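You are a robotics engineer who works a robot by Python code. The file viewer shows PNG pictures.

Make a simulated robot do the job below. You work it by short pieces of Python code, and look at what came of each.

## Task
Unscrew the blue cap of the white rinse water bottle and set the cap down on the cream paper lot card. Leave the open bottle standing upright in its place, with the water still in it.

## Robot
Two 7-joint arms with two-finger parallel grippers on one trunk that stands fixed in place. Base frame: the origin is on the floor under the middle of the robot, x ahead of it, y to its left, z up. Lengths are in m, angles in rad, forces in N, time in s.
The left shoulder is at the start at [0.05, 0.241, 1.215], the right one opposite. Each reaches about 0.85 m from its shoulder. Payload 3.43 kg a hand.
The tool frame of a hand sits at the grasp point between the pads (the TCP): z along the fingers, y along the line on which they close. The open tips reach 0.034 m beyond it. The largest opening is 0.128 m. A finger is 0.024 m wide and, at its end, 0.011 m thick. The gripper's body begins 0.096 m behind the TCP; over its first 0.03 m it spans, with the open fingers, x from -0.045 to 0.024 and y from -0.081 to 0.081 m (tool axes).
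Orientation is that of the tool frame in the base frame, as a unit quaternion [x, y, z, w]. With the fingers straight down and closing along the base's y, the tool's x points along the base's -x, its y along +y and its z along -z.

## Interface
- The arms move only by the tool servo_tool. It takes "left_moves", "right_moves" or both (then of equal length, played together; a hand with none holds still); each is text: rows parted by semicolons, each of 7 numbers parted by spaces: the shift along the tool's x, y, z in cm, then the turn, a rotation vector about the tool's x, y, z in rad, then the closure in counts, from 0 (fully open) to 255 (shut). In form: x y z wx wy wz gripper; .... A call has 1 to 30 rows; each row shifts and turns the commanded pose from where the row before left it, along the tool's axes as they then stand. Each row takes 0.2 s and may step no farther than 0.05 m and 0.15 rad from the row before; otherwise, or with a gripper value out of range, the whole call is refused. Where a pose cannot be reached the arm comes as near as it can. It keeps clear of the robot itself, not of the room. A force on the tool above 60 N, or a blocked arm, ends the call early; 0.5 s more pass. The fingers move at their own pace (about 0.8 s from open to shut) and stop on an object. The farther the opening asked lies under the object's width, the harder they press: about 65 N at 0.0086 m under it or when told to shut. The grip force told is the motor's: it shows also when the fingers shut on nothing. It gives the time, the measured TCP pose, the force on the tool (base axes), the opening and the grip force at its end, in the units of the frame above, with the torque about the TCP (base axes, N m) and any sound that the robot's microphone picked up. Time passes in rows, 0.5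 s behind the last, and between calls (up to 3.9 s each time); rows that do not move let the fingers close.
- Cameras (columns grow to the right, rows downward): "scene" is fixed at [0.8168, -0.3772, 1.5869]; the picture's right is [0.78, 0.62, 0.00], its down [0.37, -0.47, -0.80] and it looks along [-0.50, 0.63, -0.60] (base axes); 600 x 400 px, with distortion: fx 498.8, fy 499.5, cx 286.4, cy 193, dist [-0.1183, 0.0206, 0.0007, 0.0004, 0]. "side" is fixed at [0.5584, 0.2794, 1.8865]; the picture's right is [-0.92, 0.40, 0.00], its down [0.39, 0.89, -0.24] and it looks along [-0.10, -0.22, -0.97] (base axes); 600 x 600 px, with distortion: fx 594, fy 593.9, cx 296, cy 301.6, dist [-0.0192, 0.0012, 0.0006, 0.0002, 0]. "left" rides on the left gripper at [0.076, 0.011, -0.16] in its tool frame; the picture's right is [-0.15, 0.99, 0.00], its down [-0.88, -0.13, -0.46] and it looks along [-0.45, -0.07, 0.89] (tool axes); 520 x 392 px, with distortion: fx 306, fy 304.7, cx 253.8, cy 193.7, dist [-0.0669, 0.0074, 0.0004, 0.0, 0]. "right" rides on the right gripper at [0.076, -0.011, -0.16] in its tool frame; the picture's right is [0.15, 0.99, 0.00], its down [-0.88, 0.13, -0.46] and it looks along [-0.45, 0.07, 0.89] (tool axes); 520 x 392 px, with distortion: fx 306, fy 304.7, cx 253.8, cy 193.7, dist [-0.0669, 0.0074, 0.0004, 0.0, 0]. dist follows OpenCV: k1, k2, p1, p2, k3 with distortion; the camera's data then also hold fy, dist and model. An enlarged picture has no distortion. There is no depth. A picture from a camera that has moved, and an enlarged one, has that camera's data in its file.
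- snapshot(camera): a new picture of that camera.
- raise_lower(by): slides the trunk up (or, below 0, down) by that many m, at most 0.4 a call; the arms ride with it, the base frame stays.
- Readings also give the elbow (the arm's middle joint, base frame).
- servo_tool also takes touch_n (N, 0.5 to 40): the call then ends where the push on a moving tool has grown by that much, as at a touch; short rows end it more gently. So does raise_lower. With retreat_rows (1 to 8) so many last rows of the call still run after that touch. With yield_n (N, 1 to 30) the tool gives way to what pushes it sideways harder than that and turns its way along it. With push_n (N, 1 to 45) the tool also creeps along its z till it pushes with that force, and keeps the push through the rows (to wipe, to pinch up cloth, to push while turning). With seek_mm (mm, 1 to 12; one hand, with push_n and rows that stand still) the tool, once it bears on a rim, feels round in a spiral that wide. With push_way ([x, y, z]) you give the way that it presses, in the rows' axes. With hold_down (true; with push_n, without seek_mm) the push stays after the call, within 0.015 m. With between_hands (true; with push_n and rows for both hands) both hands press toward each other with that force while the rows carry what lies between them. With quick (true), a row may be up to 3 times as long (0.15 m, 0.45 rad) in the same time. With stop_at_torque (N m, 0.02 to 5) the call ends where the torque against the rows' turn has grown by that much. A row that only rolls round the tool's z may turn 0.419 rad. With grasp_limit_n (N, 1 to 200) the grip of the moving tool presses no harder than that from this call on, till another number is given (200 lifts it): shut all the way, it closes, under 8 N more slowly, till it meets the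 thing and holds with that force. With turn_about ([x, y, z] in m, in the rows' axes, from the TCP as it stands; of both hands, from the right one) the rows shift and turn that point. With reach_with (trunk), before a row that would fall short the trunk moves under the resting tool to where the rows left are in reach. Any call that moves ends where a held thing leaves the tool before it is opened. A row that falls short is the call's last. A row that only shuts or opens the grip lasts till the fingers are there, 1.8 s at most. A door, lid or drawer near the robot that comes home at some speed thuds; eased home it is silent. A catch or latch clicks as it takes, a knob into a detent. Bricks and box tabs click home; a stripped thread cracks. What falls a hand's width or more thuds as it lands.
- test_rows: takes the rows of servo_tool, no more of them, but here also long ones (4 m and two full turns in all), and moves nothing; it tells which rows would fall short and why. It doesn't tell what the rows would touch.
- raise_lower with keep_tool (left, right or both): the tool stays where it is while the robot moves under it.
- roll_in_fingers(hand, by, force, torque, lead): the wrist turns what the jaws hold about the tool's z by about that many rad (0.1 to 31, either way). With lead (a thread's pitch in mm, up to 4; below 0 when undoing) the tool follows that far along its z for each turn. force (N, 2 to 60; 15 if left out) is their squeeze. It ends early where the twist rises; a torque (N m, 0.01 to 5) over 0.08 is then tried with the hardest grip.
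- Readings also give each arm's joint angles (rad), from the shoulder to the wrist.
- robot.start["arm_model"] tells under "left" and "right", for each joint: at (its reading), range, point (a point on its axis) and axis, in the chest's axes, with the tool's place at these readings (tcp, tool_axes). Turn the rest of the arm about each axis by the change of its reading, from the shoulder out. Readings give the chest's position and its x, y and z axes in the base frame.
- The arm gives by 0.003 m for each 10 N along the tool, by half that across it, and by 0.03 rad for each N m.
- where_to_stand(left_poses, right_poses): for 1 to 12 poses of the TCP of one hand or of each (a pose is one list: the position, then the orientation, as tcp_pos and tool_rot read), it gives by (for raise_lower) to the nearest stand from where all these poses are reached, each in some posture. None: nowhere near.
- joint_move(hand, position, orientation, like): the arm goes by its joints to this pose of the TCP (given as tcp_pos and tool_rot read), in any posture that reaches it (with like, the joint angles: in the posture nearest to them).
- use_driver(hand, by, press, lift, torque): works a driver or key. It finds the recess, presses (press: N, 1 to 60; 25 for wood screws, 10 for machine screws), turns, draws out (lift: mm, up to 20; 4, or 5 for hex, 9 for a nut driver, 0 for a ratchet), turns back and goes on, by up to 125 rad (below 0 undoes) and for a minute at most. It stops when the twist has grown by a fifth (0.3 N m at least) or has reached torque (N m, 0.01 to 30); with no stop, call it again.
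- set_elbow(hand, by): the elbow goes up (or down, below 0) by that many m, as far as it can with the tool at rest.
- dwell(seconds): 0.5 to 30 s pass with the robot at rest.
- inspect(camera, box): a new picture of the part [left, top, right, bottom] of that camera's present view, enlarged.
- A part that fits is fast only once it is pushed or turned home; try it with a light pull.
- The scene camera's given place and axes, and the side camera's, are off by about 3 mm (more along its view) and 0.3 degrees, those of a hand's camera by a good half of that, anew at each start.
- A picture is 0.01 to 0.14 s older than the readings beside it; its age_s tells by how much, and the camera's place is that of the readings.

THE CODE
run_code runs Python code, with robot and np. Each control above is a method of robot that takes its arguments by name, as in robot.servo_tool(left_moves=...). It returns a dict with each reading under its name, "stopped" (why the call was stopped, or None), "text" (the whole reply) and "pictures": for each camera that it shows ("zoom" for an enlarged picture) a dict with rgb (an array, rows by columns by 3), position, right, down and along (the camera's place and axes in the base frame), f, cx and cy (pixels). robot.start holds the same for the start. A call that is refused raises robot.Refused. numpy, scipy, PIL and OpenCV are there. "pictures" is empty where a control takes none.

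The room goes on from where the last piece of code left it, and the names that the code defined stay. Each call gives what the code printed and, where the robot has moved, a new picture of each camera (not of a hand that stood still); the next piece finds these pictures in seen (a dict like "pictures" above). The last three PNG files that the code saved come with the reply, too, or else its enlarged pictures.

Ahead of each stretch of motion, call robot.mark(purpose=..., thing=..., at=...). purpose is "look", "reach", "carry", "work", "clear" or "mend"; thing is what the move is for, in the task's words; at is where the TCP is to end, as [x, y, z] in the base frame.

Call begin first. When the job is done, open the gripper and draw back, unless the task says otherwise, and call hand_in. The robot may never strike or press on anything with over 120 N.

Request:
begin()

```text
The code runs in /workdir/runs/start0.
clock: 0.0
left_tcp_pos: [0.4079, 0.1654, 1.2913]
left_tool_rot: [-0.001, 1.0, 0.0, 0.0]
left_ft_force: [0.7, 0.8, 0.0]
left_moment: [0.01, 0.0, -0.02]
left_grip_width: 0.128
left_grip_force: 0.0
left_joint angles: [2.389, 0.552, -1.721, 1.457, 2.246, -1.922, 0.977]
left_elbow: [0.2379, 0.3876, 1.4107]
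right_tcp_pos: [0.3603, -0.0932, 1.2814]
right_tool_rot: [-0.001, 1.0, 0.001, 0.0]
right_ft_force: [-0.8, 0.2, -0.3]
right_moment: [0.0, 0.03, -0.02]
right_grip_width: 0.1282
right_grip_force: 0.0
right_joint angles: [2.361, 0.445, -1.597, 1.576, -0.834, 1.859, -1.906]
right_elbow: [0.255, -0.357, 1.4199]
trunk travel left (down, up): [-0.386, 0.015]
chest position: [-0.0004, 0.0004, 1.2154]
chest axes: [[1.0, 0.0, 0.0], [0.0, 1.0, 0.0], [0.0, 0.0, 1.0]]
at 0 s; pictures: scene, right, left, side
```

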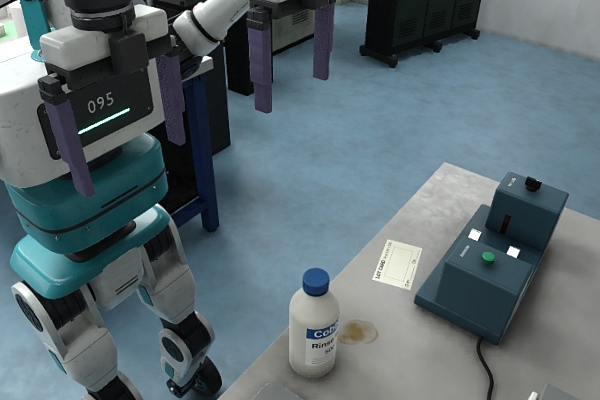

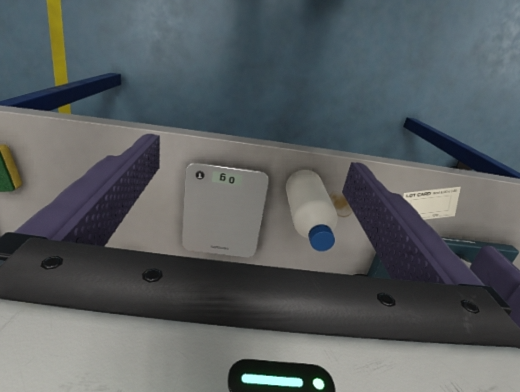

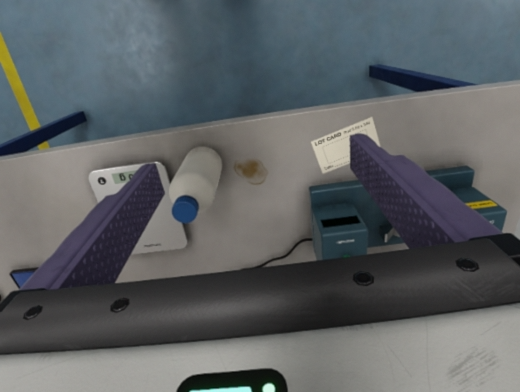

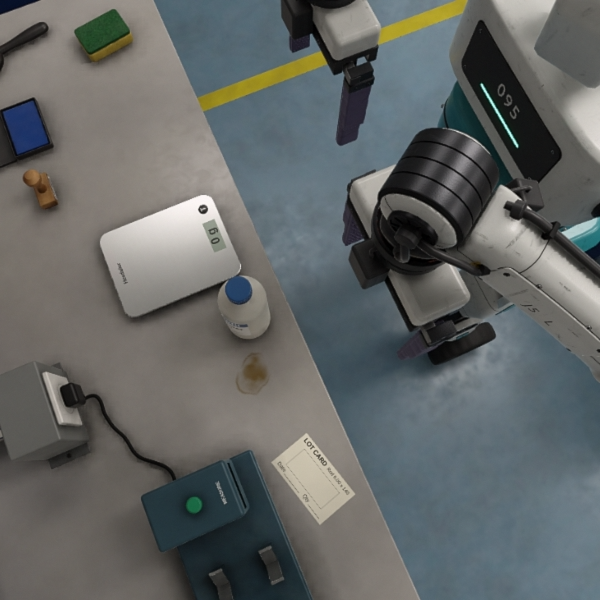

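```python
import json
print(robot.start.keys())
print(robot.start['arm_model'])
for k,p in robot.start['pictures'].items():
    print(k,{a:b for a,b in p.items() if a!='rgb'})
z1=robot.inspect(camera='scene',box=[260,255,370,390])
z2=robot.inspect(camera='side',box=[195,255,295,355])
z3=robot.inspect(camera='side',box=[255,420,375,540])
for z in (z1,z2,z3):
    print({a:b for a,b in z['pictures']['zoom'].items() if a!='rgb'}, z['pictures']['zoom']['rgb'].shape)
```

```text
dict_keys(['stopped', 'text', 'clock', 'left_tcp_pos', 'left_tool_rot', 'left_ft_force', 'left_moment', 'left_grip_width', 'left_grip_force', 'left_joint angles', 'left_elbow', 'right_tcp_pos', 'right_tool_rot', 'right_ft_force', 'right_moment', 'right_grip_width', 'right_grip_force', 'right_joint angles', 'right_elbow', 'trunk travel left (down, up)', 'chest position', 'chest axes', 'pictures', 'arm_model'])
{'left': {'at': [2.38866, 0.55065, -1.72089, 1.45665, 2.24554, -1.92143, 0.97704], 'range': [[-1.15192, 2.96706], [-0.40143, 2.56563], [-2.56563, 2.56563], [0.03491, 2.51327], [-2.86234, 2.86234], [-2.00713, 2.00713], [-3.00197, 3.00197]], 'point': [[0.05, 0.1767, 0.0], [0.05, 0.2411, 0.0], [0.1042, 0.2898, 0.0578], [0.2399, 0.3865, 0.1983], [0.301, 0.3242, 0.243], [0.4083, 0.1656, 0.3133], [0.4083, 0.1655, 0.2583]], 'axis': [[0.0, -1.0, 0.0], [-0.7296, 0.0, 0.6838], [-0.5827, -0.5233, -0.6218], [0.6679, 0.1274, -0.7332], [-0.5263, 0.7775, -0.3443], [-0.8281, -0.5605, 0.0002], [-0.0003, 0.0008, 1.0]], 'slides': [False, False, False, False, False, False, False], 'tcp': [0.4084, 0.1654, 0.0773], 'tool_axes': [[-1.0, -0.0012, -0.0003], [-0.0012, 1.0, -0.0008], [0.0003, -0.0008, -1.0]]}, 'right': {'at': [2.36161, 0.44436, -1.5961, 1.5769, -0.83479, 1.85825, -1.9066], 'range': [[-1.15192, 2.96706], [-0.40143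, 2.56563], [-2.56563, 2.56563], [0.03491, 2.51327], [-2.86234, 2.86234], [-2.00713, 2.00713], [-3.00197, 3.00197]], 'point': [[0.05, -0.1768, 0.0], [0.05, -0.2412, 0.0], [0.109, -0.2811, 0.0597], [0.2532, -0.3563, 0.2048], [0.2963, -0.2779, 0.2449], [0.3609, -0.0933, 0.3028], [0.3609, -0.0933, 0.2478]], 'axis': [[0.0, -1.0, 0.0], [0.711, 0.0, -0.7032], [0.6349, -0.4298, 0.6419], [-0.7031, 0.0229, 0.7107], [0.3163, 0.9052, 0.2838], [-0.944, 0.3299, 0.0], [0.0, 0.0003, -1.0]], 'slides': [False, False, False, False, False, False, False], 'tcp': [0.3609, -0.0932, 0.0668], 'tool_axes': [[-1.0, 0.0003, 0.0], [0.0003, 1.0, 0.0003], [0.0, 0.0003, -1.0]]}}
scene {'position': array([ 0.8168, -0.3772,  1.5869]), 'right': array([0.7843, 0.6203, 0.    ]), 'down': array([ 0.3725, -0.4711, -0.7996]), 'along': array([-0.496 ,  0.6271, -0.6006]), 'f': 498.8, 'cx': 286.4, 'cy': 193.0, 'fy': 499.5, 'dist': array([-0.1183,  0.0206,  0.0007,  0.0004,  0.    ]), 'model': 'radial', 'age_s': 0.043}
right {'position': array([ 0.284 , -0.1043,  1.4412]), 'right': array([-1.456e-01,  9.894e-01, -1.000e-04]), 'down': array([0.8805, 0.1296, 0.456 ]), 'along': array([ 0.4512,  0.0663, -0.89  ]), 'f': 306.0, 'cx': 253.8, 'cy': 193.7, 'fy': 304.7, 'dist': array([-0.0669,  0.0074,  0.0004,  0.    ,  0.    ]), 'model': 'radial', 'age_s': 0.049}
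left {'position': array([0.332 , 0.1775, 1.4515]), 'right': array([ 0.1461,  0.9893, -0.0014]), 'down': array([ 0.8811, -0.1294,  0.455 ]), 'along': array([ 0.4499, -0.0677, -0.8904]), 'f': 306.0, 'cx': 253.8, 'cy': 193.7, 'fy': 304.7, 'dist': array([-0.0669,  0.0074,  0.0004,  0.    ,  0.    ]), 'model': 'radial', 'age_s': 0.019}
side {'position': array([0.5584, 0.2794, 1.8865]), 'right': array([-0.9178,  0.397 ,  0.    ]), 'down': array([ 0.3854,  0.8911, -0.2394]), 'along': array([-0.095 , -0.2197, -0.9709]), 'f': 594.0, 'cx': 296.0, 'cy': 301.6, 'fy': 593.9, 'dist': array([-0.0192,  0.0012,  0.0006,  0.0002,  0.    ]), 'model': 'radial', 'age_s': 0.034}
{'position': array([ 0.8168, -0.3772,  1.5869]), 'right': array([0.7843, 0.6203, 0.    ]), 'down': array([ 0.3725, -0.4711, -0.7996]), 'along': array([-0.496 ,  0.6271, -0.6006]), 'f': 1420.8, 'cx': 216.7, 'cy': -176.8, 'age_s': 0.043} (396, 600, 3)
{'position': array([0.5584, 0.2794, 1.8865]), 'right': array([-0.9178,  0.397 ,  0.    ]), 'down': array([ 0.3854,  0.8911, -0.2394]), 'along': array([-0.095 , -0.2197, -0.9709]), 'f': 3560.2, 'cx': 605.8, 'cy': 279.6, 'age_s': 0.034} (600, 600, 3)
{'position': array([0.5584, 0.2794, 1.8865]), 'right': array([-0.9178,  0.397 ,  0.    ]), 'down': array([ 0.3854,  0.8911, -0.2394]), 'along': array([-0.095 , -0.2197, -0.9709]), 'f': 2955.1, 'cx': 205.3, 'cy': -589.5, 'age_s': 0.034} (600, 600, 3)
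at 0 s; pictures: 002_zoom.png, 003_zoom.png, 004_zoom.png
```

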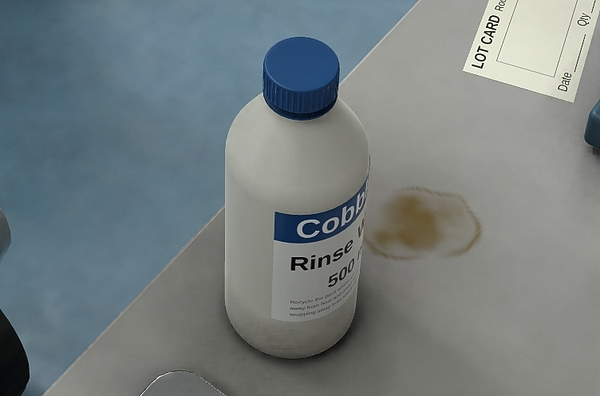

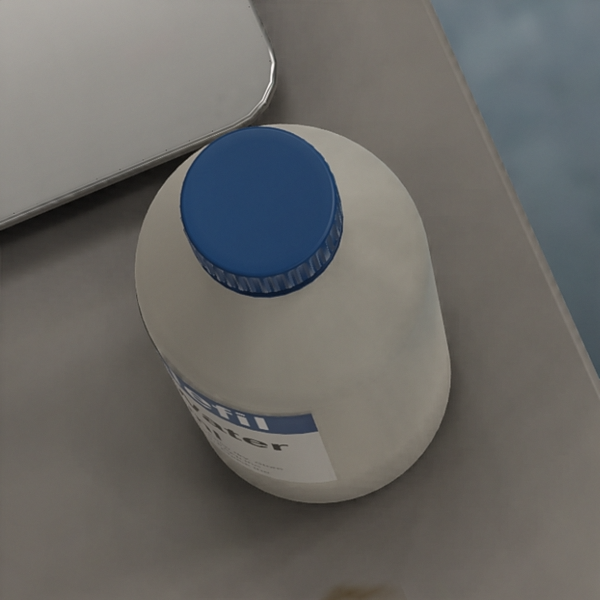

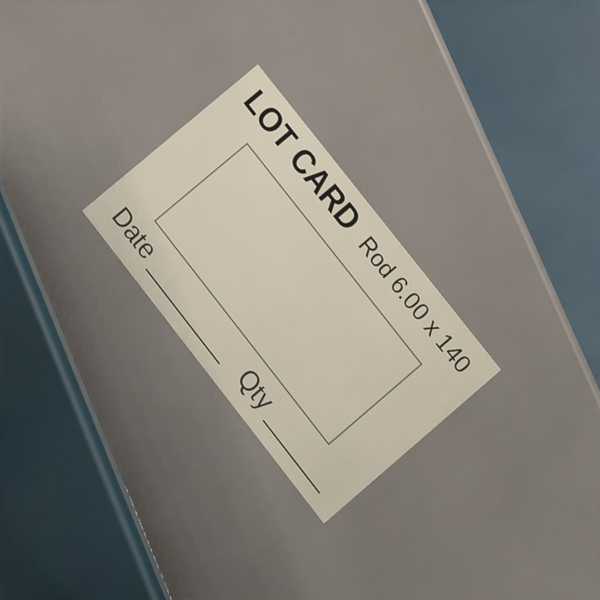

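```python
import cv2
from PIL import Image
from scipy.spatial.transform import Rotation as Rot
def ray(p,u,v):
    if 'dist' in p:
        K=np.array([[p['f'],0,p['cx']],[0,p['fy'],p['cy']],[0,0,1]])
        x,y=cv2.undistortPoints(np.array([[[u,v]]],float),K,np.array(p['dist']))[0,0]
    else:
        x,y=(u-p['cx'])/p['f'],(v-p['cy'])/p['f']
    d=x*np.array(p['right'])+y*np.array(p['down'])+np.array(p['along'])
    return np.array(p['position']),d/np.linalg.norm(d)
def proj(p,X):
    X=np.atleast_2d(X)-p['position']
    c=np.stack([X@p['right'],X@p['down'],X@p['along']],1)
    if 'dist' in p:
        K=np.array([[p['f'],0,p['cx']],[0,p['fy'],p['cy']],[0,0,1]])
        return cv2.projectPoints(c,np.zeros(3),np.zeros(3),K,np.array(p['dist']))[0][:,0]
    return np.stack([c[:,0]/c[:,2]*p['f']+p['cx'],c[:,1]/c[:,2]*p['f']+p['cy']],1)
def tri(rs):
    A=np.zeros((3,3));b=np.zeros(3)
    for o,d in rs:
        M=np.eye(3)-np.outer(d,d);A+=M;b+=M@o
    X=np.linalg.solve(A,b)
    return X,[round(float(np.linalg.norm(np.cross(X-o,d))),4) for o,d in rs]
def onz(p,u,v,z):
    o,d=ray(p,u,v);return o+d*(z-o[2])/d[2]
Z1,Z2,Z3=[z['pictures']['zoom'] for z in (z1,z2,z3)]
print(tri([ray(Z1,301.5,63),ray(Z2,258,201)]))
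Z4=robot.inspect(camera='scene',box=[350,225,450,300])['pictures']['zoom']
Z5=robot.inspect(camera='left',box=[150,135,250,235])['pictures']['zoom']
Z6=robot.inspect(camera='right',box=[265,160,365,260])['pictures']['zoom']
```

```text
(array([0.54402141, 0.04065961, 1.06228281]), [0.0028, 0.0028])
at 0 s; pictures: 005_zoom.png, 006_zoom.png, 007_zoom.png
```

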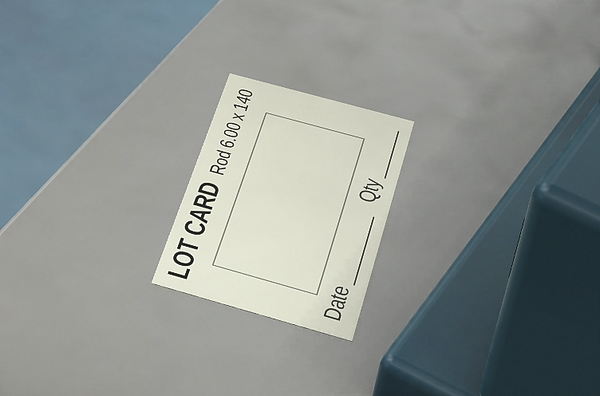

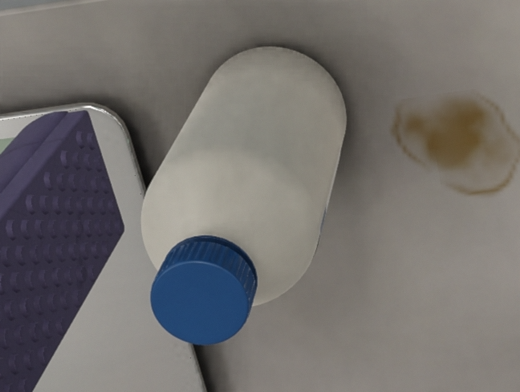

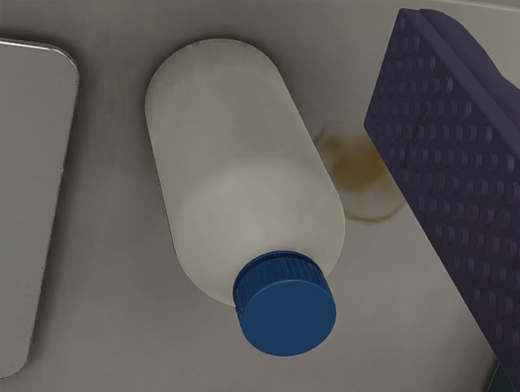

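```python
rs=[ray(Z1,301.5,63),ray(Z2,258,201),ray(Z5,200,302),ray(Z6,289,318)]
print(tri(rs)); print('hand',tri(rs[2:]))
cs=[((152,283),(259,65)),((229,73),(501,370)),((414,121),(324,523)),((352,341),(82,209))]
card=[]
for a,b in cs:
    X,e=tri([ray(Z4,*a),ray(Z3,*b)]);card.append(X);print(X,e)
card=np.array(card);print(card.mean(0),[np.linalg.norm(card[i]-card[i-1]) for i in range(4)])
P=robot.start['pictures']
print(proj(P['left'],card),proj(P['right'],card))
Z7=robot.inspect(camera='left',box=[295,100,395,190])['pictures']['zoom']
Z8=robot.inspect(camera='right',box=[385,165,475,240])['pictures']['zoom']
```

```text
(array([0.54385881, 0.04079925, 1.06140642]), [0.0029, 0.0028, 0.0009, 0.0011])
hand (array([0.54475837, 0.04083372, 1.05971107]), [0.0008, 0.0008])
[0.529784   0.26331617 0.86157062] [0.0025, 0.0025]
[0.49547541 0.38501851 0.86313076] [0.0029, 0.0029]
[0.56877163 0.40545944 0.8637376 ] [0.0025, 0.0025]
[0.6031675  0.28306362 0.86270718] [0.0023, 0.0023]
[0.54929963 0.33421443 0.86278654] [np.float64(0.07600258011240829), np.float64(0.1264554242411834), np.float64(0.07609556701835121), np.float64(0.12714115684216837)]
[[311.18634404 141.23428354]
 [372.67135058 116.26447505]
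 [382.02724839 150.51194783]
 [322.90378296 173.45692261]] [[405.39460651 193.61350819]
 [462.97875365 187.3385026 ]
 [456.99679217 217.13289294]
 [401.91846692 223.25816141]]
at 0 s; pictures: 008_zoom.png, 009_zoom.png
```

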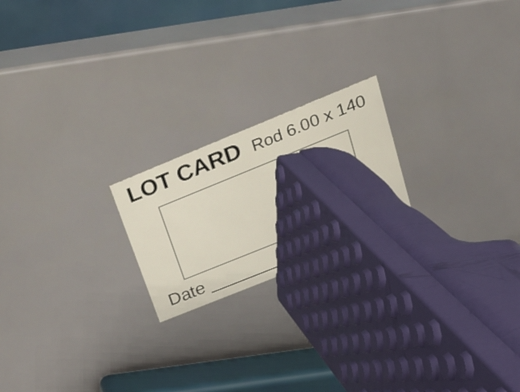

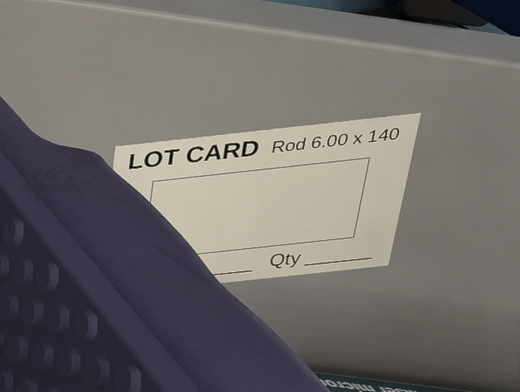

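```python
print(tri([ray(Z4,152,283),ray(Z3,259,65),ray(Z7,109,186),ray(Z8,115,146)]),tri([ray(Z7,109,186),ray(Z8,115,146)]))
print(tri([ray(Z4,229,73),ray(Z3,501,370),ray(Z7,376.5,75.5),ray(Z8,421,112.5)]),tri([ray(Z7,376.5,75.5),ray(Z8,421,112.5)]))
def circ(c,r,n=90):
    t=np.linspace(0,2*np.pi,n);return np.stack([c[0]+r*np.cos(t),c[1]+r*np.sin(t),c[2]+0*t],1)
def over(p,curves,s=1.5):
    im=cv2.resize(p['rgb'],None,fx=s,fy=s,interpolation=cv2.INTER_CUBIC).copy()
    for C in curves:
        uv=(proj(p,C)+.5)*s-.5
        cv2.polylines(im,[np.round(uv*16).astype(np.int32)],False,(255,0,0),1,cv2.LINE_AA,4)
    return im
ims=[]
for Z,uv in ((Z1,(301.5,63)),(Z2,(258,201)),(Z5,(200,302)),(Z6,(289,318))):
    c=onz(Z,*uv,1.061);print(c)
    cur=[circ(c,.0185),circ(c-[0,0,.017],.019),circ([c[0],c[1],1.0],.038),circ([c[0],c[1],.867],.038)]
    ims.append(over(Z,cur))
Image.fromarray(ims[0]).save('a.png');Image.fromarray(ims[1]).save('b.png');Image.fromarray(np.hstack(ims[2:])).save('c.png')
```

```text
(array([0.53017155, 0.26233609, 0.86060658]), [0.0029, 0.0027, 0.0012, 0.0024]) (array([0.53272173, 0.26343184, 0.85436554]), [0.0008, 0.0008])
(array([0.4958915 , 0.38435399, 0.86133298]), [0.0036, 0.0029, 0.0013, 0.0031]) (array([0.49929988, 0.38847271, 0.85156204]), [0.0006, 0.0006])
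[0.54059307 0.04077953 1.061     ]
[0.54656165 0.0416051  1.061     ]
[0.54496291 0.04101245 1.061     ]
[0.54291678 0.04031194 1.061     ]
at 0 s; pictures: a.png, b.png, c.png
```

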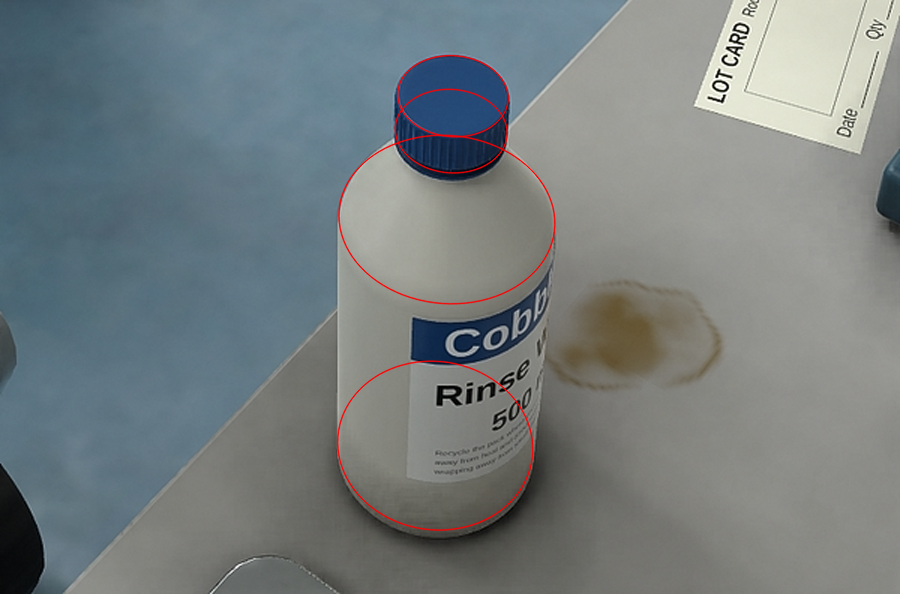

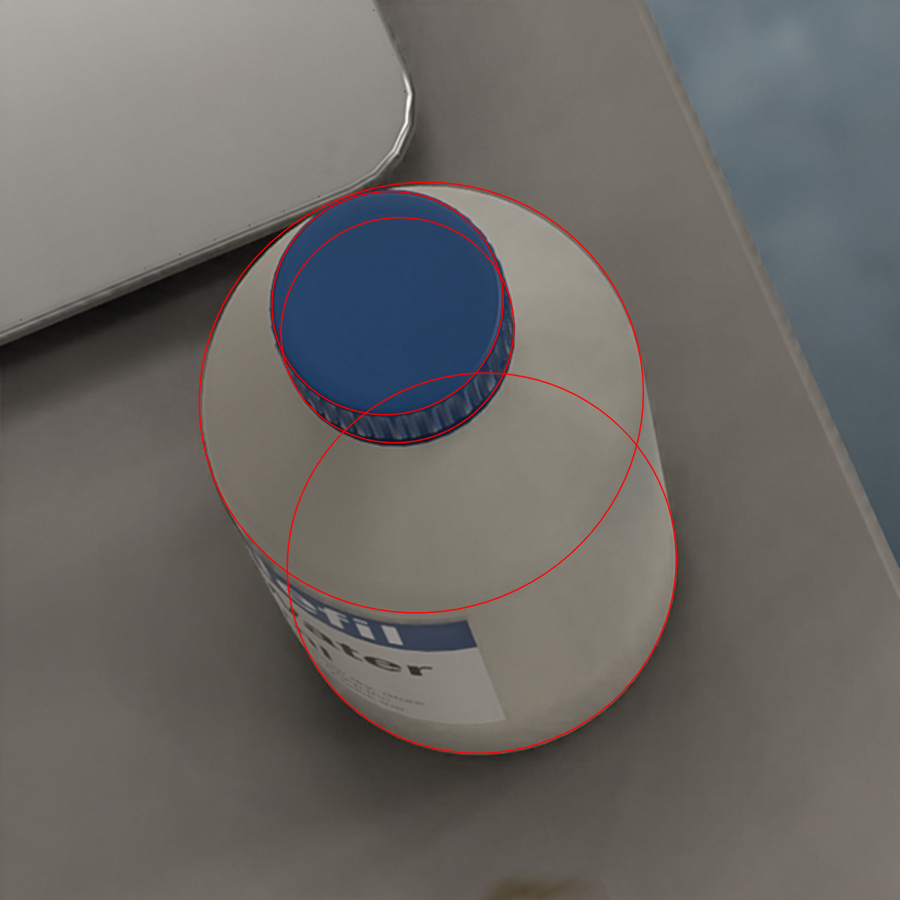

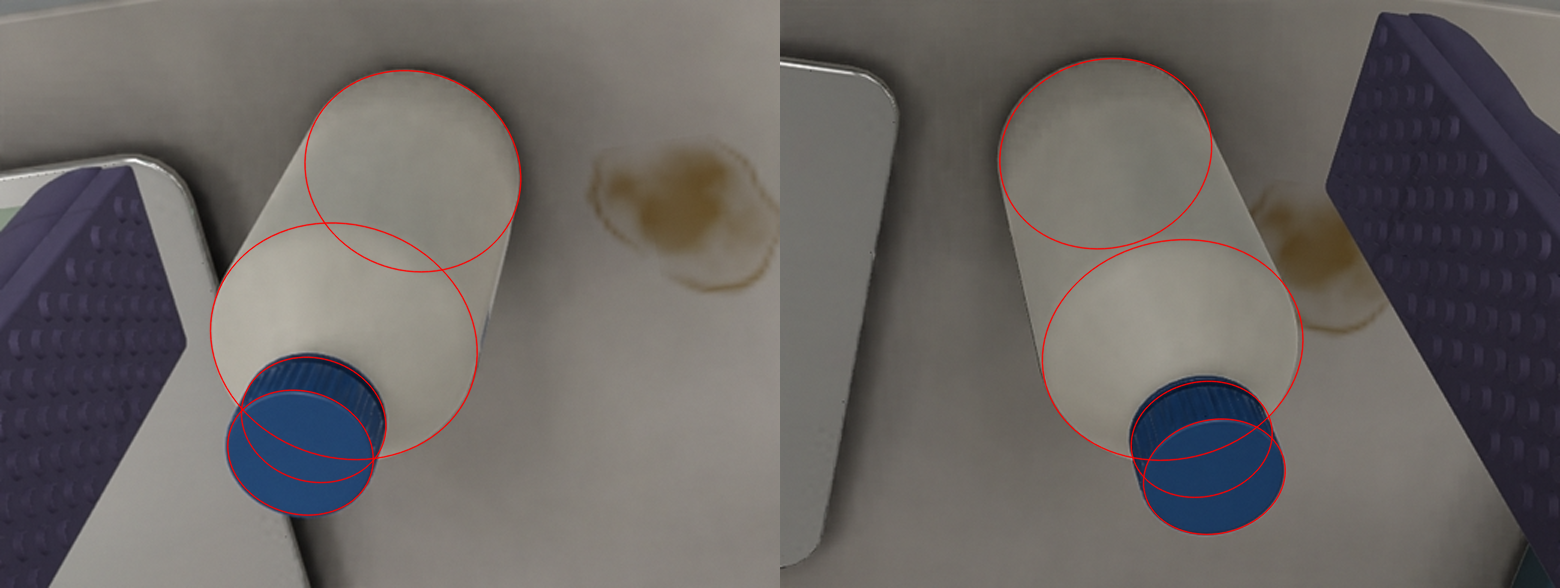

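```python
TZ=0.861
S=P['side'];Sc=P['scene']
print('edge',onz(S,155,0,TZ),onz(S,420,598,TZ))
print('scale',[onz(S,*u,TZ+.02).round(3) for u in ((210,193),(243,272),(130,320),(98,237))])
print('green btn',tri([ray(S,194,505),ray(Sc,488,256)]))
print('dev base',[onz(S,*u,TZ+.03).round(3) for u in ((250,451),(311,598))])
print('dev top',tri([ray(S,229,459),ray(Sc,445,261)]))
def pose(r,h): return np.array(r[h+'_tcp_pos'],float),Rot.from_quat(r[h+'_tool_rot'])
def rows_from(p0,R0,ps,Rs,gs):
    out=[]
    for p,R,g in zip(ps,Rs,gs):
        d=R0.inv().apply(p-p0)*100;w=(R0.inv()*R).as_rotvec()
        out.append(' '.join('%.4f'%v for v in d)+' '+' '.join('%.5f'%v for v in w)+' %d'%round(g))
        p0,R0=p,R
    return '; '.join(out)
DOWN=Rot.from_quat([0,1,0,0])
def side_rot(yaw,tilt,camup=False):
    R=Rot.from_euler('z',yaw,degrees=True)*Rot.from_euler('y',-(90-tilt),degrees=True)*DOWN
    return R*Rot.from_euler('z',np.pi) if camup else R
B=np.array([0.544,0.041])
cur=robot.start
pr,Rr=pose(cur,'right');pl,Rl=pose(cur,'left')
for yaw in (40,55,70):
  for tilt in (15,25,35):
    for cu in (False,):
        R=side_rot(yaw,tilt,cu);g=np.array([*B,0.94]);pre=g-R.apply([0,0,0.11])
        t=robot.test_rows(right_moves=rows_from(pr,Rr,[pre,g],[R,R],[0,0]))
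        print(yaw,tilt,cu,t['text'])
print(t)
```

```text
edge [ 0.47050403 -0.65169698  0.861     ] [0.4697908 0.5710966 0.861    ]
scale [array([ 0.523, -0.198,  0.881]), array([ 0.525, -0.035,  0.881]), array([ 0.737, -0.032,  0.881]), array([ 0.739, -0.199,  0.881])]
green btn (array([0.71778283, 0.29342275, 1.01434725]), [0.0024, 0.0024])
dev base [array([0.629, 0.254, 0.891]), array([0.627, 0.495, 0.891])]
dev top (array([0.65565009, 0.25577108, 0.9957127 ]), [0.0018, 0.0018])
40 15 False right hand would fall short: row 1 (row 1: joint 5 at its end (1 is at the shoulder); short by 0.065 m and 0.279 rad; another posture of the arm reaches the last pose; with reach_with the robot looks for a place from which the rows are in reach)
40 25 False every row is in reach
40 35 False every row is in reach
55 15 False every row is in reach
55 25 False every row is in reach
55 35 False every row is in reach
70 15 False every row is in reach
70 25 False every row is in reach
70 35 False right hand would fall short: row 1, 2 (row 1: joint 7 at its end (1 is at the shoulder); short by 0.051 m and 0.244 rad; another posture of the arm reaches the last pose; with reach_with the robot looks for a place from which the rows are in reach)
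{'stopped': None, 'text': 'right hand would fall short: row 1, 2 (row 1: joint 7 at its end (1 is at the shoulder); short by 0.051 m and 0.244 rad; another posture of the arm reaches the last pose; with reach_with the robot looks for a place from which the rows are in reach)', 'right hand would fall short': 'row 1, 2 (row 1: joint 7 at its end (1 is at the shoulder); short by 0.051 m and 0.244 rad; another posture of the arm reaches the last pose; with reach_with the robot looks for a place from which the rows are in reach)', 'pictures': {}}
at 0 s; pictures: scene, side
```

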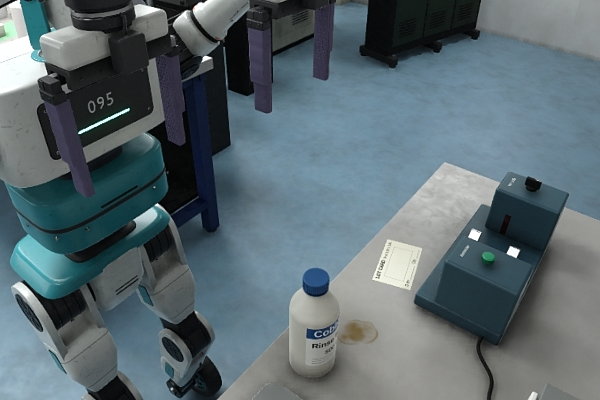

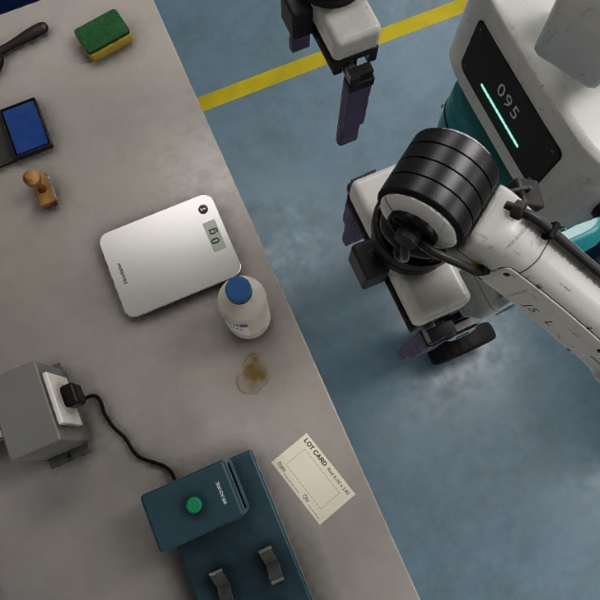

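```python
AM=robot.start['arm_model'];CH=np.array(robot.start['chest position'])
def fk(h,q):
    m=AM[h];R=np.eye(3);t=np.zeros(3);pts=[];axs=[]
    for i in range(7):
        p=np.array(m['point'][i]);a=np.array(m['axis'][i]);a=a/np.linalg.norm(a)
        pts.append(R@p+t+CH);axs.append(R@a)
        Ri=Rot.from_rotvec(a*(q[i]-m['at'][i])).as_matrix()
        t=t+R@(p-Ri@p);R=R@Ri
    return R@np.array(m['tcp'])+t+CH,Rot.from_matrix(R@np.array(m['tool_axes']).T),np.array(pts),np.array(axs)
def ik(h,q,p,R):
    q=np.array(q,float);rg=np.array(AM[h]['range'])
    for _ in range(60):
        x,Rx,pts,axs=fk(h,q)
        e=np.r_[p-x,(R*Rx.inv()).as_rotvec()]
        if np.linalg.norm(e)<1e-5:break
        J=np.vstack([np.cross(axs,x-pts).T,axs.T])
        q=np.clip(q+J.T@np.linalg.solve(J@J.T+1e-5*np.eye(6),e),rg[:,0],rg[:,1])
    return q,np.linalg.norm(e)
def bez(P,s):
    P=[np.array(p,float) for p in P]
    while len(P)>1:P=[a*(1-s)+b*s for a,b in zip(P[:-1],P[1:])]
    return P[0]
def sm(s): s=np.clip(s,0,1);return s*s*(3-2*s)
def slerp(R0,R1,s): return R0*Rot.from_rotvec((R0.inv()*R1).as_rotvec()*s)
np.set_printoptions(precision=3,suppress=True,linewidth=160)
for yaw,tilt in ((45,25),(55,25),(50,30)):
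    R=side_rot(yaw,tilt);g=np.array([*B,0.945]);pre=g-R.apply([0,0,0.10])
    n=20;ss=sm(np.arange(1,n+1)/n)
    ps=[bez([pr,pr+[0.03,-0.03,-0.12],g-R.apply([0,0,0.19]),pre],s) for s in ss];Rs=[slerp(Rr,R,min(1,s*1.05)) for s in ss]
    q=cur['right_joint angles']
    for i,(p,Ri) in enumerate(zip(ps,Rs)):
        q,e=ik('right',q,p,Ri)
        if i%2==1:print(p,q,round(e,4),fk('right',q)[2][[3,5]].ravel())
    print(yaw,tilt,robot.test_rows(right_moves=rows_from(pr,Rr,ps+[g],Rs+[R],[0]*(n+1)))['text'])
```

```text
[ 0.363 -0.096  1.271] [ 2.35   0.48  -1.594  1.639 -0.867  1.814 -1.917] 0.0 [ 0.252 -0.366  1.415  0.355 -0.099  1.507]
[ 0.37  -0.1    1.244] [ 2.32   0.561 -1.594  1.788 -0.957  1.701 -1.938] 0.0 [ 0.25  -0.389  1.401  0.343 -0.113  1.478]
[ 0.38  -0.103  1.203] [ 2.265  0.667 -1.609  1.987 -1.112  1.533 -1.957] 0.0 [ 0.247 -0.417  1.379  0.326 -0.131  1.43 ]
[ 0.394 -0.1    1.154] [ 2.182  0.772 -1.657  2.192 -1.354  1.329 -1.959] 0.0 [ 0.244 -0.443  1.35   0.309 -0.15   1.368]
[ 0.41  -0.091  1.104] [ 2.061  0.85  -1.752  2.352 -1.714  1.122 -1.925] 0.0 [ 0.245 -0.461  1.316  0.297 -0.165  1.297]
[ 0.428 -0.076  1.059] [ 1.89   0.888 -1.86   2.418 -2.174  0.949 -1.859] 0.0 [ 0.251 -0.469  1.276  0.295 -0.176  1.226]
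[ 0.446 -0.058  1.024] [ 1.685  0.895 -1.912  2.384 -2.615  0.814 -1.802] 0.0 [ 0.258 -0.471  1.233  0.3   -0.181  1.163]
[ 0.463 -0.041  1.002] [ 1.338  0.907 -1.715  2.296 -2.862  0.72  -1.924] 0.002 [ 0.25  -0.473  1.165  0.312 -0.183  1.115]
[ 0.475 -0.028  0.991] [ 0.988  0.87  -1.399  2.218 -2.862  0.672 -2.192] 0.0005 [ 0.231 -0.465  1.1    0.324 -0.179  1.09 ]
[ 0.48  -0.023  0.987] [ 0.978  0.846 -1.391  2.193 -2.862  0.671 -2.203] 0.0 [ 0.234 -0.46   1.095  0.329 -0.174  1.087]
45 25 every row is in reach
[ 0.363 -0.096  1.271] [ 2.349  0.482 -1.593  1.639 -0.866  1.813 -1.922] 0.0 [ 0.252 -0.367  1.414  0.356 -0.1    1.507]
[ 0.37  -0.101  1.244] [ 2.312  0.569 -1.589  1.787 -0.956  1.698 -1.958] 0.0 [ 0.25  -0.391  1.399  0.344 -0.116  1.478]
[ 0.383 -0.105  1.203] [ 2.246  0.689 -1.598  1.981 -1.109  1.528 -2.012] 0.0 [ 0.247 -0.422  1.373  0.331 -0.14   1.43 ]
[ 0.4   -0.106  1.154] [ 2.143  0.817 -1.638  2.171 -1.338  1.315 -2.076] 0.0 [ 0.241 -0.453  1.337  0.321 -0.165  1.368]
[ 0.42  -0.1    1.104] [ 1.999  0.929 -1.717  2.305 -1.65   1.073 -2.143] 0.0 [ 0.234 -0.477  1.297  0.317 -0.188  1.297]
[ 0.441 -0.087  1.059] [ 1.822  0.994 -1.807  2.337 -2.008  0.817 -2.198] 0.0 [ 0.23  -0.49   1.257  0.323 -0.206  1.225]
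[ 0.461 -0.07   1.024] [ 1.636  1.002 -1.847  2.276 -2.341  0.577 -2.216] 0.0 [ 0.233 -0.491  1.222  0.336 -0.215  1.163]
[ 0.477 -0.053  1.002] [ 1.462  0.973 -1.814  2.172 -2.598  0.389 -2.21 ] 0.0 [ 0.238 -0.486  1.19   0.353 -0.218  1.115]
[ 0.488 -0.039  0.991] [ 1.357  0.932 -1.762  2.091 -2.72   0.301 -2.207] 0.0 [ 0.245 -0.478  1.169  0.365 -0.214  1.09 ]
[ 0.492 -0.033  0.987] [ 1.344  0.908 -1.753  2.07  -2.728  0.305 -2.202] 0.0 [ 0.25  -0.473  1.165  0.369 -0.208  1.087]
55 25 every row is in reach
[ 0.363 -0.096  1.271] [ 2.349  0.479 -1.594  1.637 -0.865  1.816 -1.92 ] 0.0 [ 0.252 -0.366  1.415  0.356 -0.099  1.507]
[ 0.37  -0.1    1.244] [ 2.314  0.559 -1.593  1.777 -0.952  1.707 -1.953] 0.0 [ 0.251 -0.388  1.4    0.346 -0.114  1.478]
[ 0.382 -0.104  1.204] [ 2.254  0.663 -1.603  1.96  -1.097  1.548 -1.997] 0.0 [ 0.249 -0.416  1.377  0.333 -0.133  1.433]
[ 0.398 -0.102  1.158] [ 2.164  0.769 -1.641  2.141 -1.312  1.352 -2.042] 0.0 [ 0.247 -0.442  1.347  0.322 -0.152  1.375]
[ 0.417 -0.093  1.11 ] [ 2.043  0.854 -1.715  2.277 -1.606  1.137 -2.076] 0.0 [ 0.246 -0.461  1.312  0.317 -0.169  1.31 ]
[ 0.437 -0.078  1.068] [ 1.892  0.901 -1.803  2.331 -1.959  0.926 -2.091] 0.0 [ 0.248 -0.472  1.277  0.319 -0.181  1.244]
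[ 0.456 -0.061  1.034] [ 1.726  0.911 -1.856  2.302 -2.302  0.738 -2.089] 0.0 [ 0.253 -0.474  1.242  0.329 -0.188  1.186]
[ 0.473 -0.043  1.011] [ 1.573  0.896 -1.853  2.227 -2.568  0.586 -2.081] 0.0 [ 0.258 -0.471  1.21   0.342 -0.19   1.141]
[ 0.484 -0.03   0.999] [ 1.482  0.866 -1.828  2.159 -2.699  0.509 -2.072] 0.0 [ 0.264 -0.464  1.191  0.353 -0.187  1.117]
[ 0.488 -0.025  0.995] [ 1.47   0.843 -1.823  2.135 -2.709  0.509 -2.067] 0.0 [ 0.269 -0.459  1.188  0.357 -0.182  1.113]
50 30 every row is in reach
at 0 s; pictures: scene, side
```

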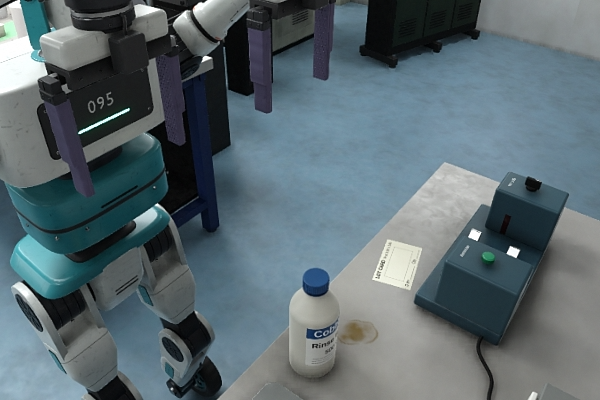

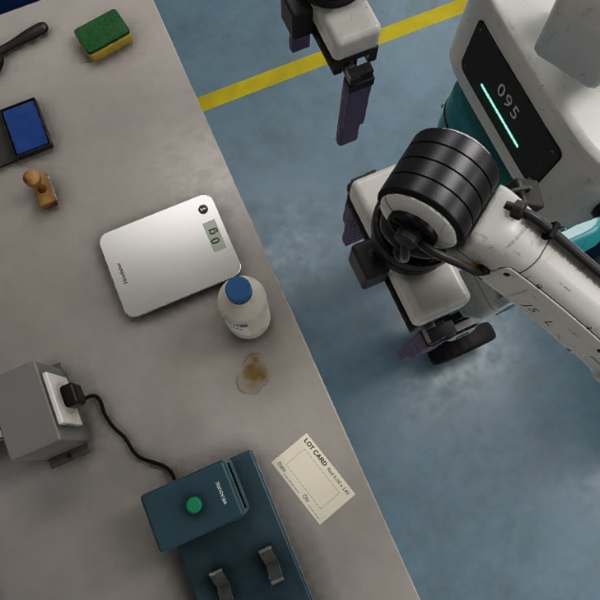

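```python
def yawR(a): return Rot.from_euler('z',a)*DOWN
def trap(n,a=0.2):
    t=(np.arange(n)+.5)/n;v=np.minimum(1,np.minimum(t,1-t)/a);return np.cumsum(v)/v.sum()
RG=side_rot(54,28);gR=np.array([*B,0.94]);preR=gR-RG.apply([0,0,0.095])
A0=-3.3
n=28;ss=trap(n,0.15)
psR=[bez([pr,pr+[0.04,-0.04,-0.12],gR-RG.apply([0,0,0.18]),preR],s) for s in ss];RsR=[slerp(Rr,RG,s) for s in ss]
preL=np.array([*B,1.125])
psL=[bez([pl,pl+[0.07,-0.03,-0.01],preL+[0,0,0.08],preL],s) for s in ss];RsL=[yawR(A0*s) for s in ss]
q=cur['left_joint angles']
for i,(p,Ri) in enumerate(zip(psL,RsL)):
    q,e=ik('left',q,p,Ri)
    if i%3==0:print(p,q,round(e,4),np.linalg.norm(p-psR[i]).round(3))
q,e=ik('left',q,np.array([*B,1.08]),RsL[-1]);print(q,e)
gl=[0+125*sm(s) for s in ss]
LM=rows_from(pl,Rl,psL,RsL,gl);RM=rows_from(pr,Rr,psR,RsR,[0]*n)
print(robot.test_rows(left_moves=LM,right_moves=RM)['text'])
gL=np.array([*B,1.08])
for tot in (5.2,5.6):
    ps=psL[3::4]+[gL]*5+[gL+[0,0,.04],np.array([.548,.334,1.05]),np.array([.548,.334,.897])]
    Rs=RsL[3::4]+[yawR(A0+tot*k/4) for k in range(5)]+[yawR(A0+tot),yawR(0.3),yawR(0.0)]
    print(tot,robot.test_rows(left_moves=rows_from(pl,Rl,ps,Rs,[100]*len(ps)))['text'])
```

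```text
[0.409 0.165 1.291] [ 2.384  0.549 -1.719  1.457  2.242 -1.92   0.961] 0.0 0.263
[0.425 0.157 1.288] [ 2.33   0.51  -1.682  1.398  2.197 -1.932  0.704] 0.0 0.266
[0.45  0.14  1.277] [ 2.245  0.438 -1.629  1.303  2.121 -1.94   0.272] 0.0 0.266
[0.474 0.12  1.262] [ 2.168  0.362 -1.588  1.213  2.046 -1.936 -0.16 ] 0.0 0.259
[0.496 0.099 1.242] [ 2.096  0.286 -1.559  1.129  1.976 -1.921 -0.592] 0.0 0.248
[0.514 0.079 1.218] [ 2.031  0.216 -1.541  1.055  1.912 -1.896 -1.025] 0.0 0.233
[0.529 0.061 1.192] [ 1.969  0.159 -1.531  1.     1.856 -1.864 -1.452] 0.0 0.216
[0.539 0.048 1.164] [ 1.91   0.125 -1.527  0.976  1.808 -1.827 -1.87 ] 0.0 0.195
[0.544 0.042 1.136] [ 1.855  0.119 -1.527  0.993  1.769 -1.788 -2.25 ] 0.0 0.173
[0.544 0.041 1.125] [ 1.835  0.126 -1.527  1.011  1.755 -1.773 -2.39 ] 0.0 0.164
[ 1.764  0.155 -1.558  1.086  1.721 -1.697 -2.359] 1.7302813546960745e-08
every row is in reach
5.2 every row is in reach
5.6 every row is in reach
at 0 s; pictures: scene, side
```

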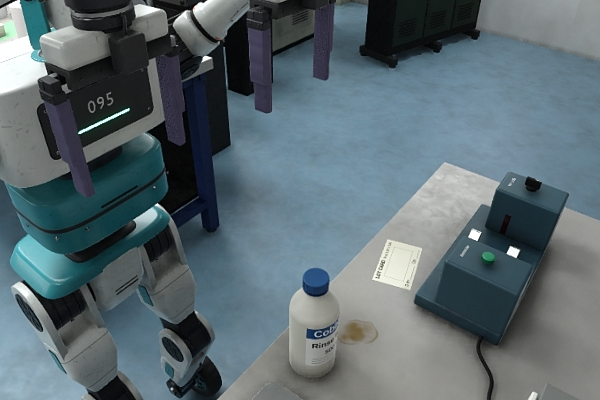

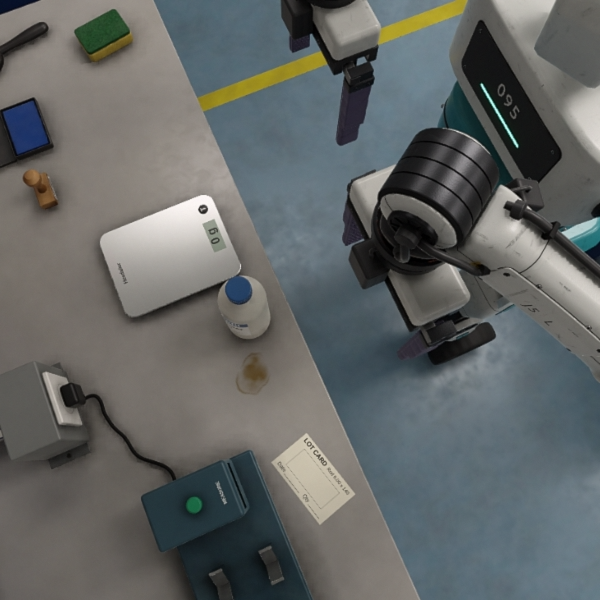

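```python
A0=-3.55
n=29;ss=trap(n,0.15)
psR=[bez([pr,pr+[0.04,-0.04,-0.12],gR-RG.apply([0,0,0.18]),preR],s) for s in ss];RsR=[slerp(Rr,RG,s) for s in ss]
psL=[bez([pl,pl+[0.07,-0.03,-0.01],preL+[0,0,0.08],preL],s) for s in ss];RsL=[yawR(A0*s) for s in ss]
LM=rows_from(pl,Rl,psL,RsL,[125*s for s in ss]);RM=rows_from(pr,Rr,psR,RsR,[0]*n)
t=robot.test_rows(left_moves=LM,right_moves=RM)['text'];print(t)
if t.startswith('every'):
    robot.mark(purpose='reach',thing='white rinse water bottle and its blue cap',at=gR.tolist())
    cur=robot.servo_tool(left_moves=LM,right_moves=RM);print(cur['text']);print(preR,preL)
```

```text
every row is in reach
clock: 6.3
left_tcp_pos: [0.5448, 0.0413, 1.1264]
left_tool_rot: [0.98, -0.201, 0.001, 0.002]
left_ft_force: [0.3, -0.6, -0.1]
left_moment: [0.01, 0.02, -0.01]
left_grip_width: 0.065
left_grip_force: 0.0
left_joint angles: [1.861, 0.129, -1.573, 1.012, 1.801, -1.749, -2.642]
left_elbow: [0.3481, 0.2603, 1.3042]
right_tcp_pos: [0.4959, -0.0276, 0.9845]
right_tool_rot: [-0.389, 0.766, 0.23, 0.458]
right_ft_force: [-0.2, -0.3, -0.2]
right_moment: [0.03, 0.02, 0.0]
right_grip_width: 0.1282
right_grip_force: 0.0
right_joint angles: [1.347, 0.869, -1.723, 2.07, -2.597, 0.407, -2.297]
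right_elbow: [0.2589, -0.4657, 1.1646]
left joints allow a turn about the tool's z of: [0.349, -5.76]
right joints allow a turn about the tool's z of: [6.283, -1.047]
trunk travel left (down, up): [-0.386, 0.015]
chest position: [-0.0004, 0.0004, 1.2155]
chest axes: [[1.0, 0.0, 0.0], [0.0, 1.0, 0.0], [0.0, 0.0, 1.0]]
[ 0.495 -0.027  0.985] [0.544 0.041 1.125]
at 6 s; pictures: scene, right, left, side
```

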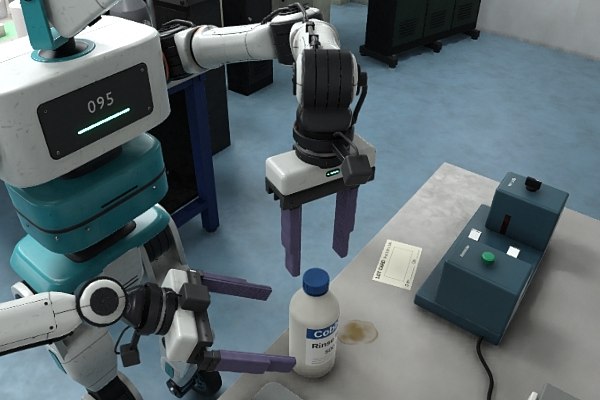

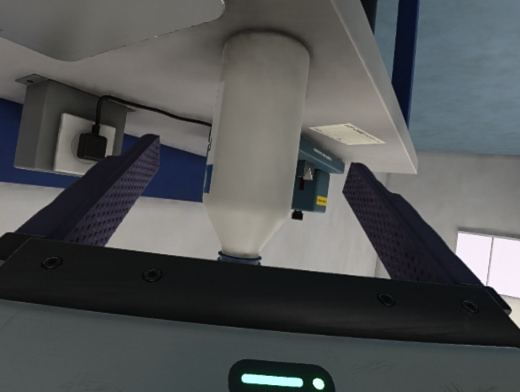

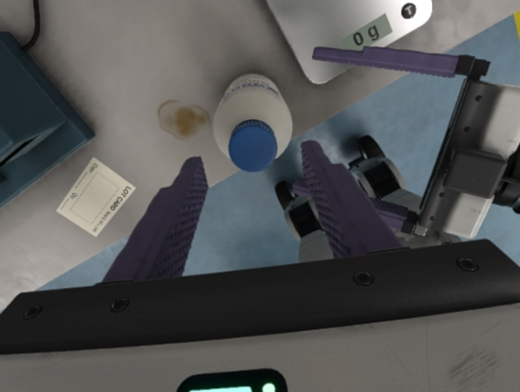

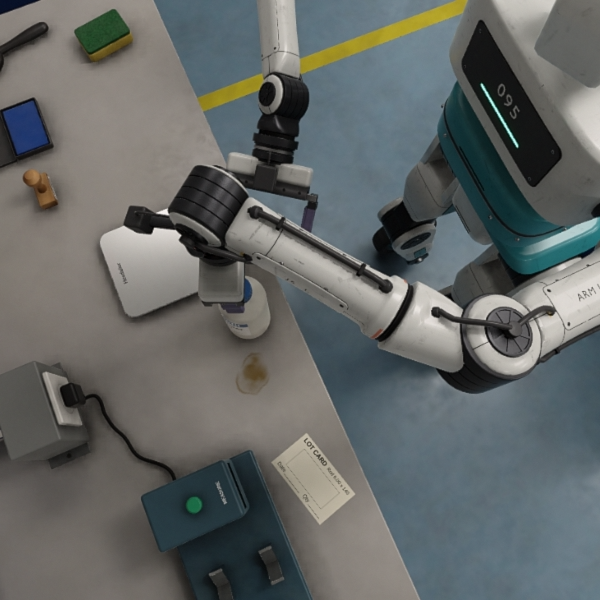

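```python
ZL=robot.inspect(camera='left',box=[175,65,335,185])['pictures']['zoom']
ZR=robot.inspect(camera='right',box=[180,190,300,280])['pictures']['zoom']
ZS=robot.inspect(camera='scene',box=[270,235,370,305])['pictures']['zoom']
c=np.array([*B,1.061])
cv=[circ(c,.0185),circ(c-[0,0,.017],.019),circ([c[0],c[1],1.0],.038),circ([c[0],c[1],.865],.038)]
Image.fromarray(np.hstack([over(ZL,cv),over(ZR,cv)])).save('a.png');Image.fromarray(over(seen['right'],cv,2)).save('b.png');Image.fromarray(over(ZS,[],1.5)).save('c.png')
```

```text
at 6 s; pictures: a.png, b.png, c.png
```

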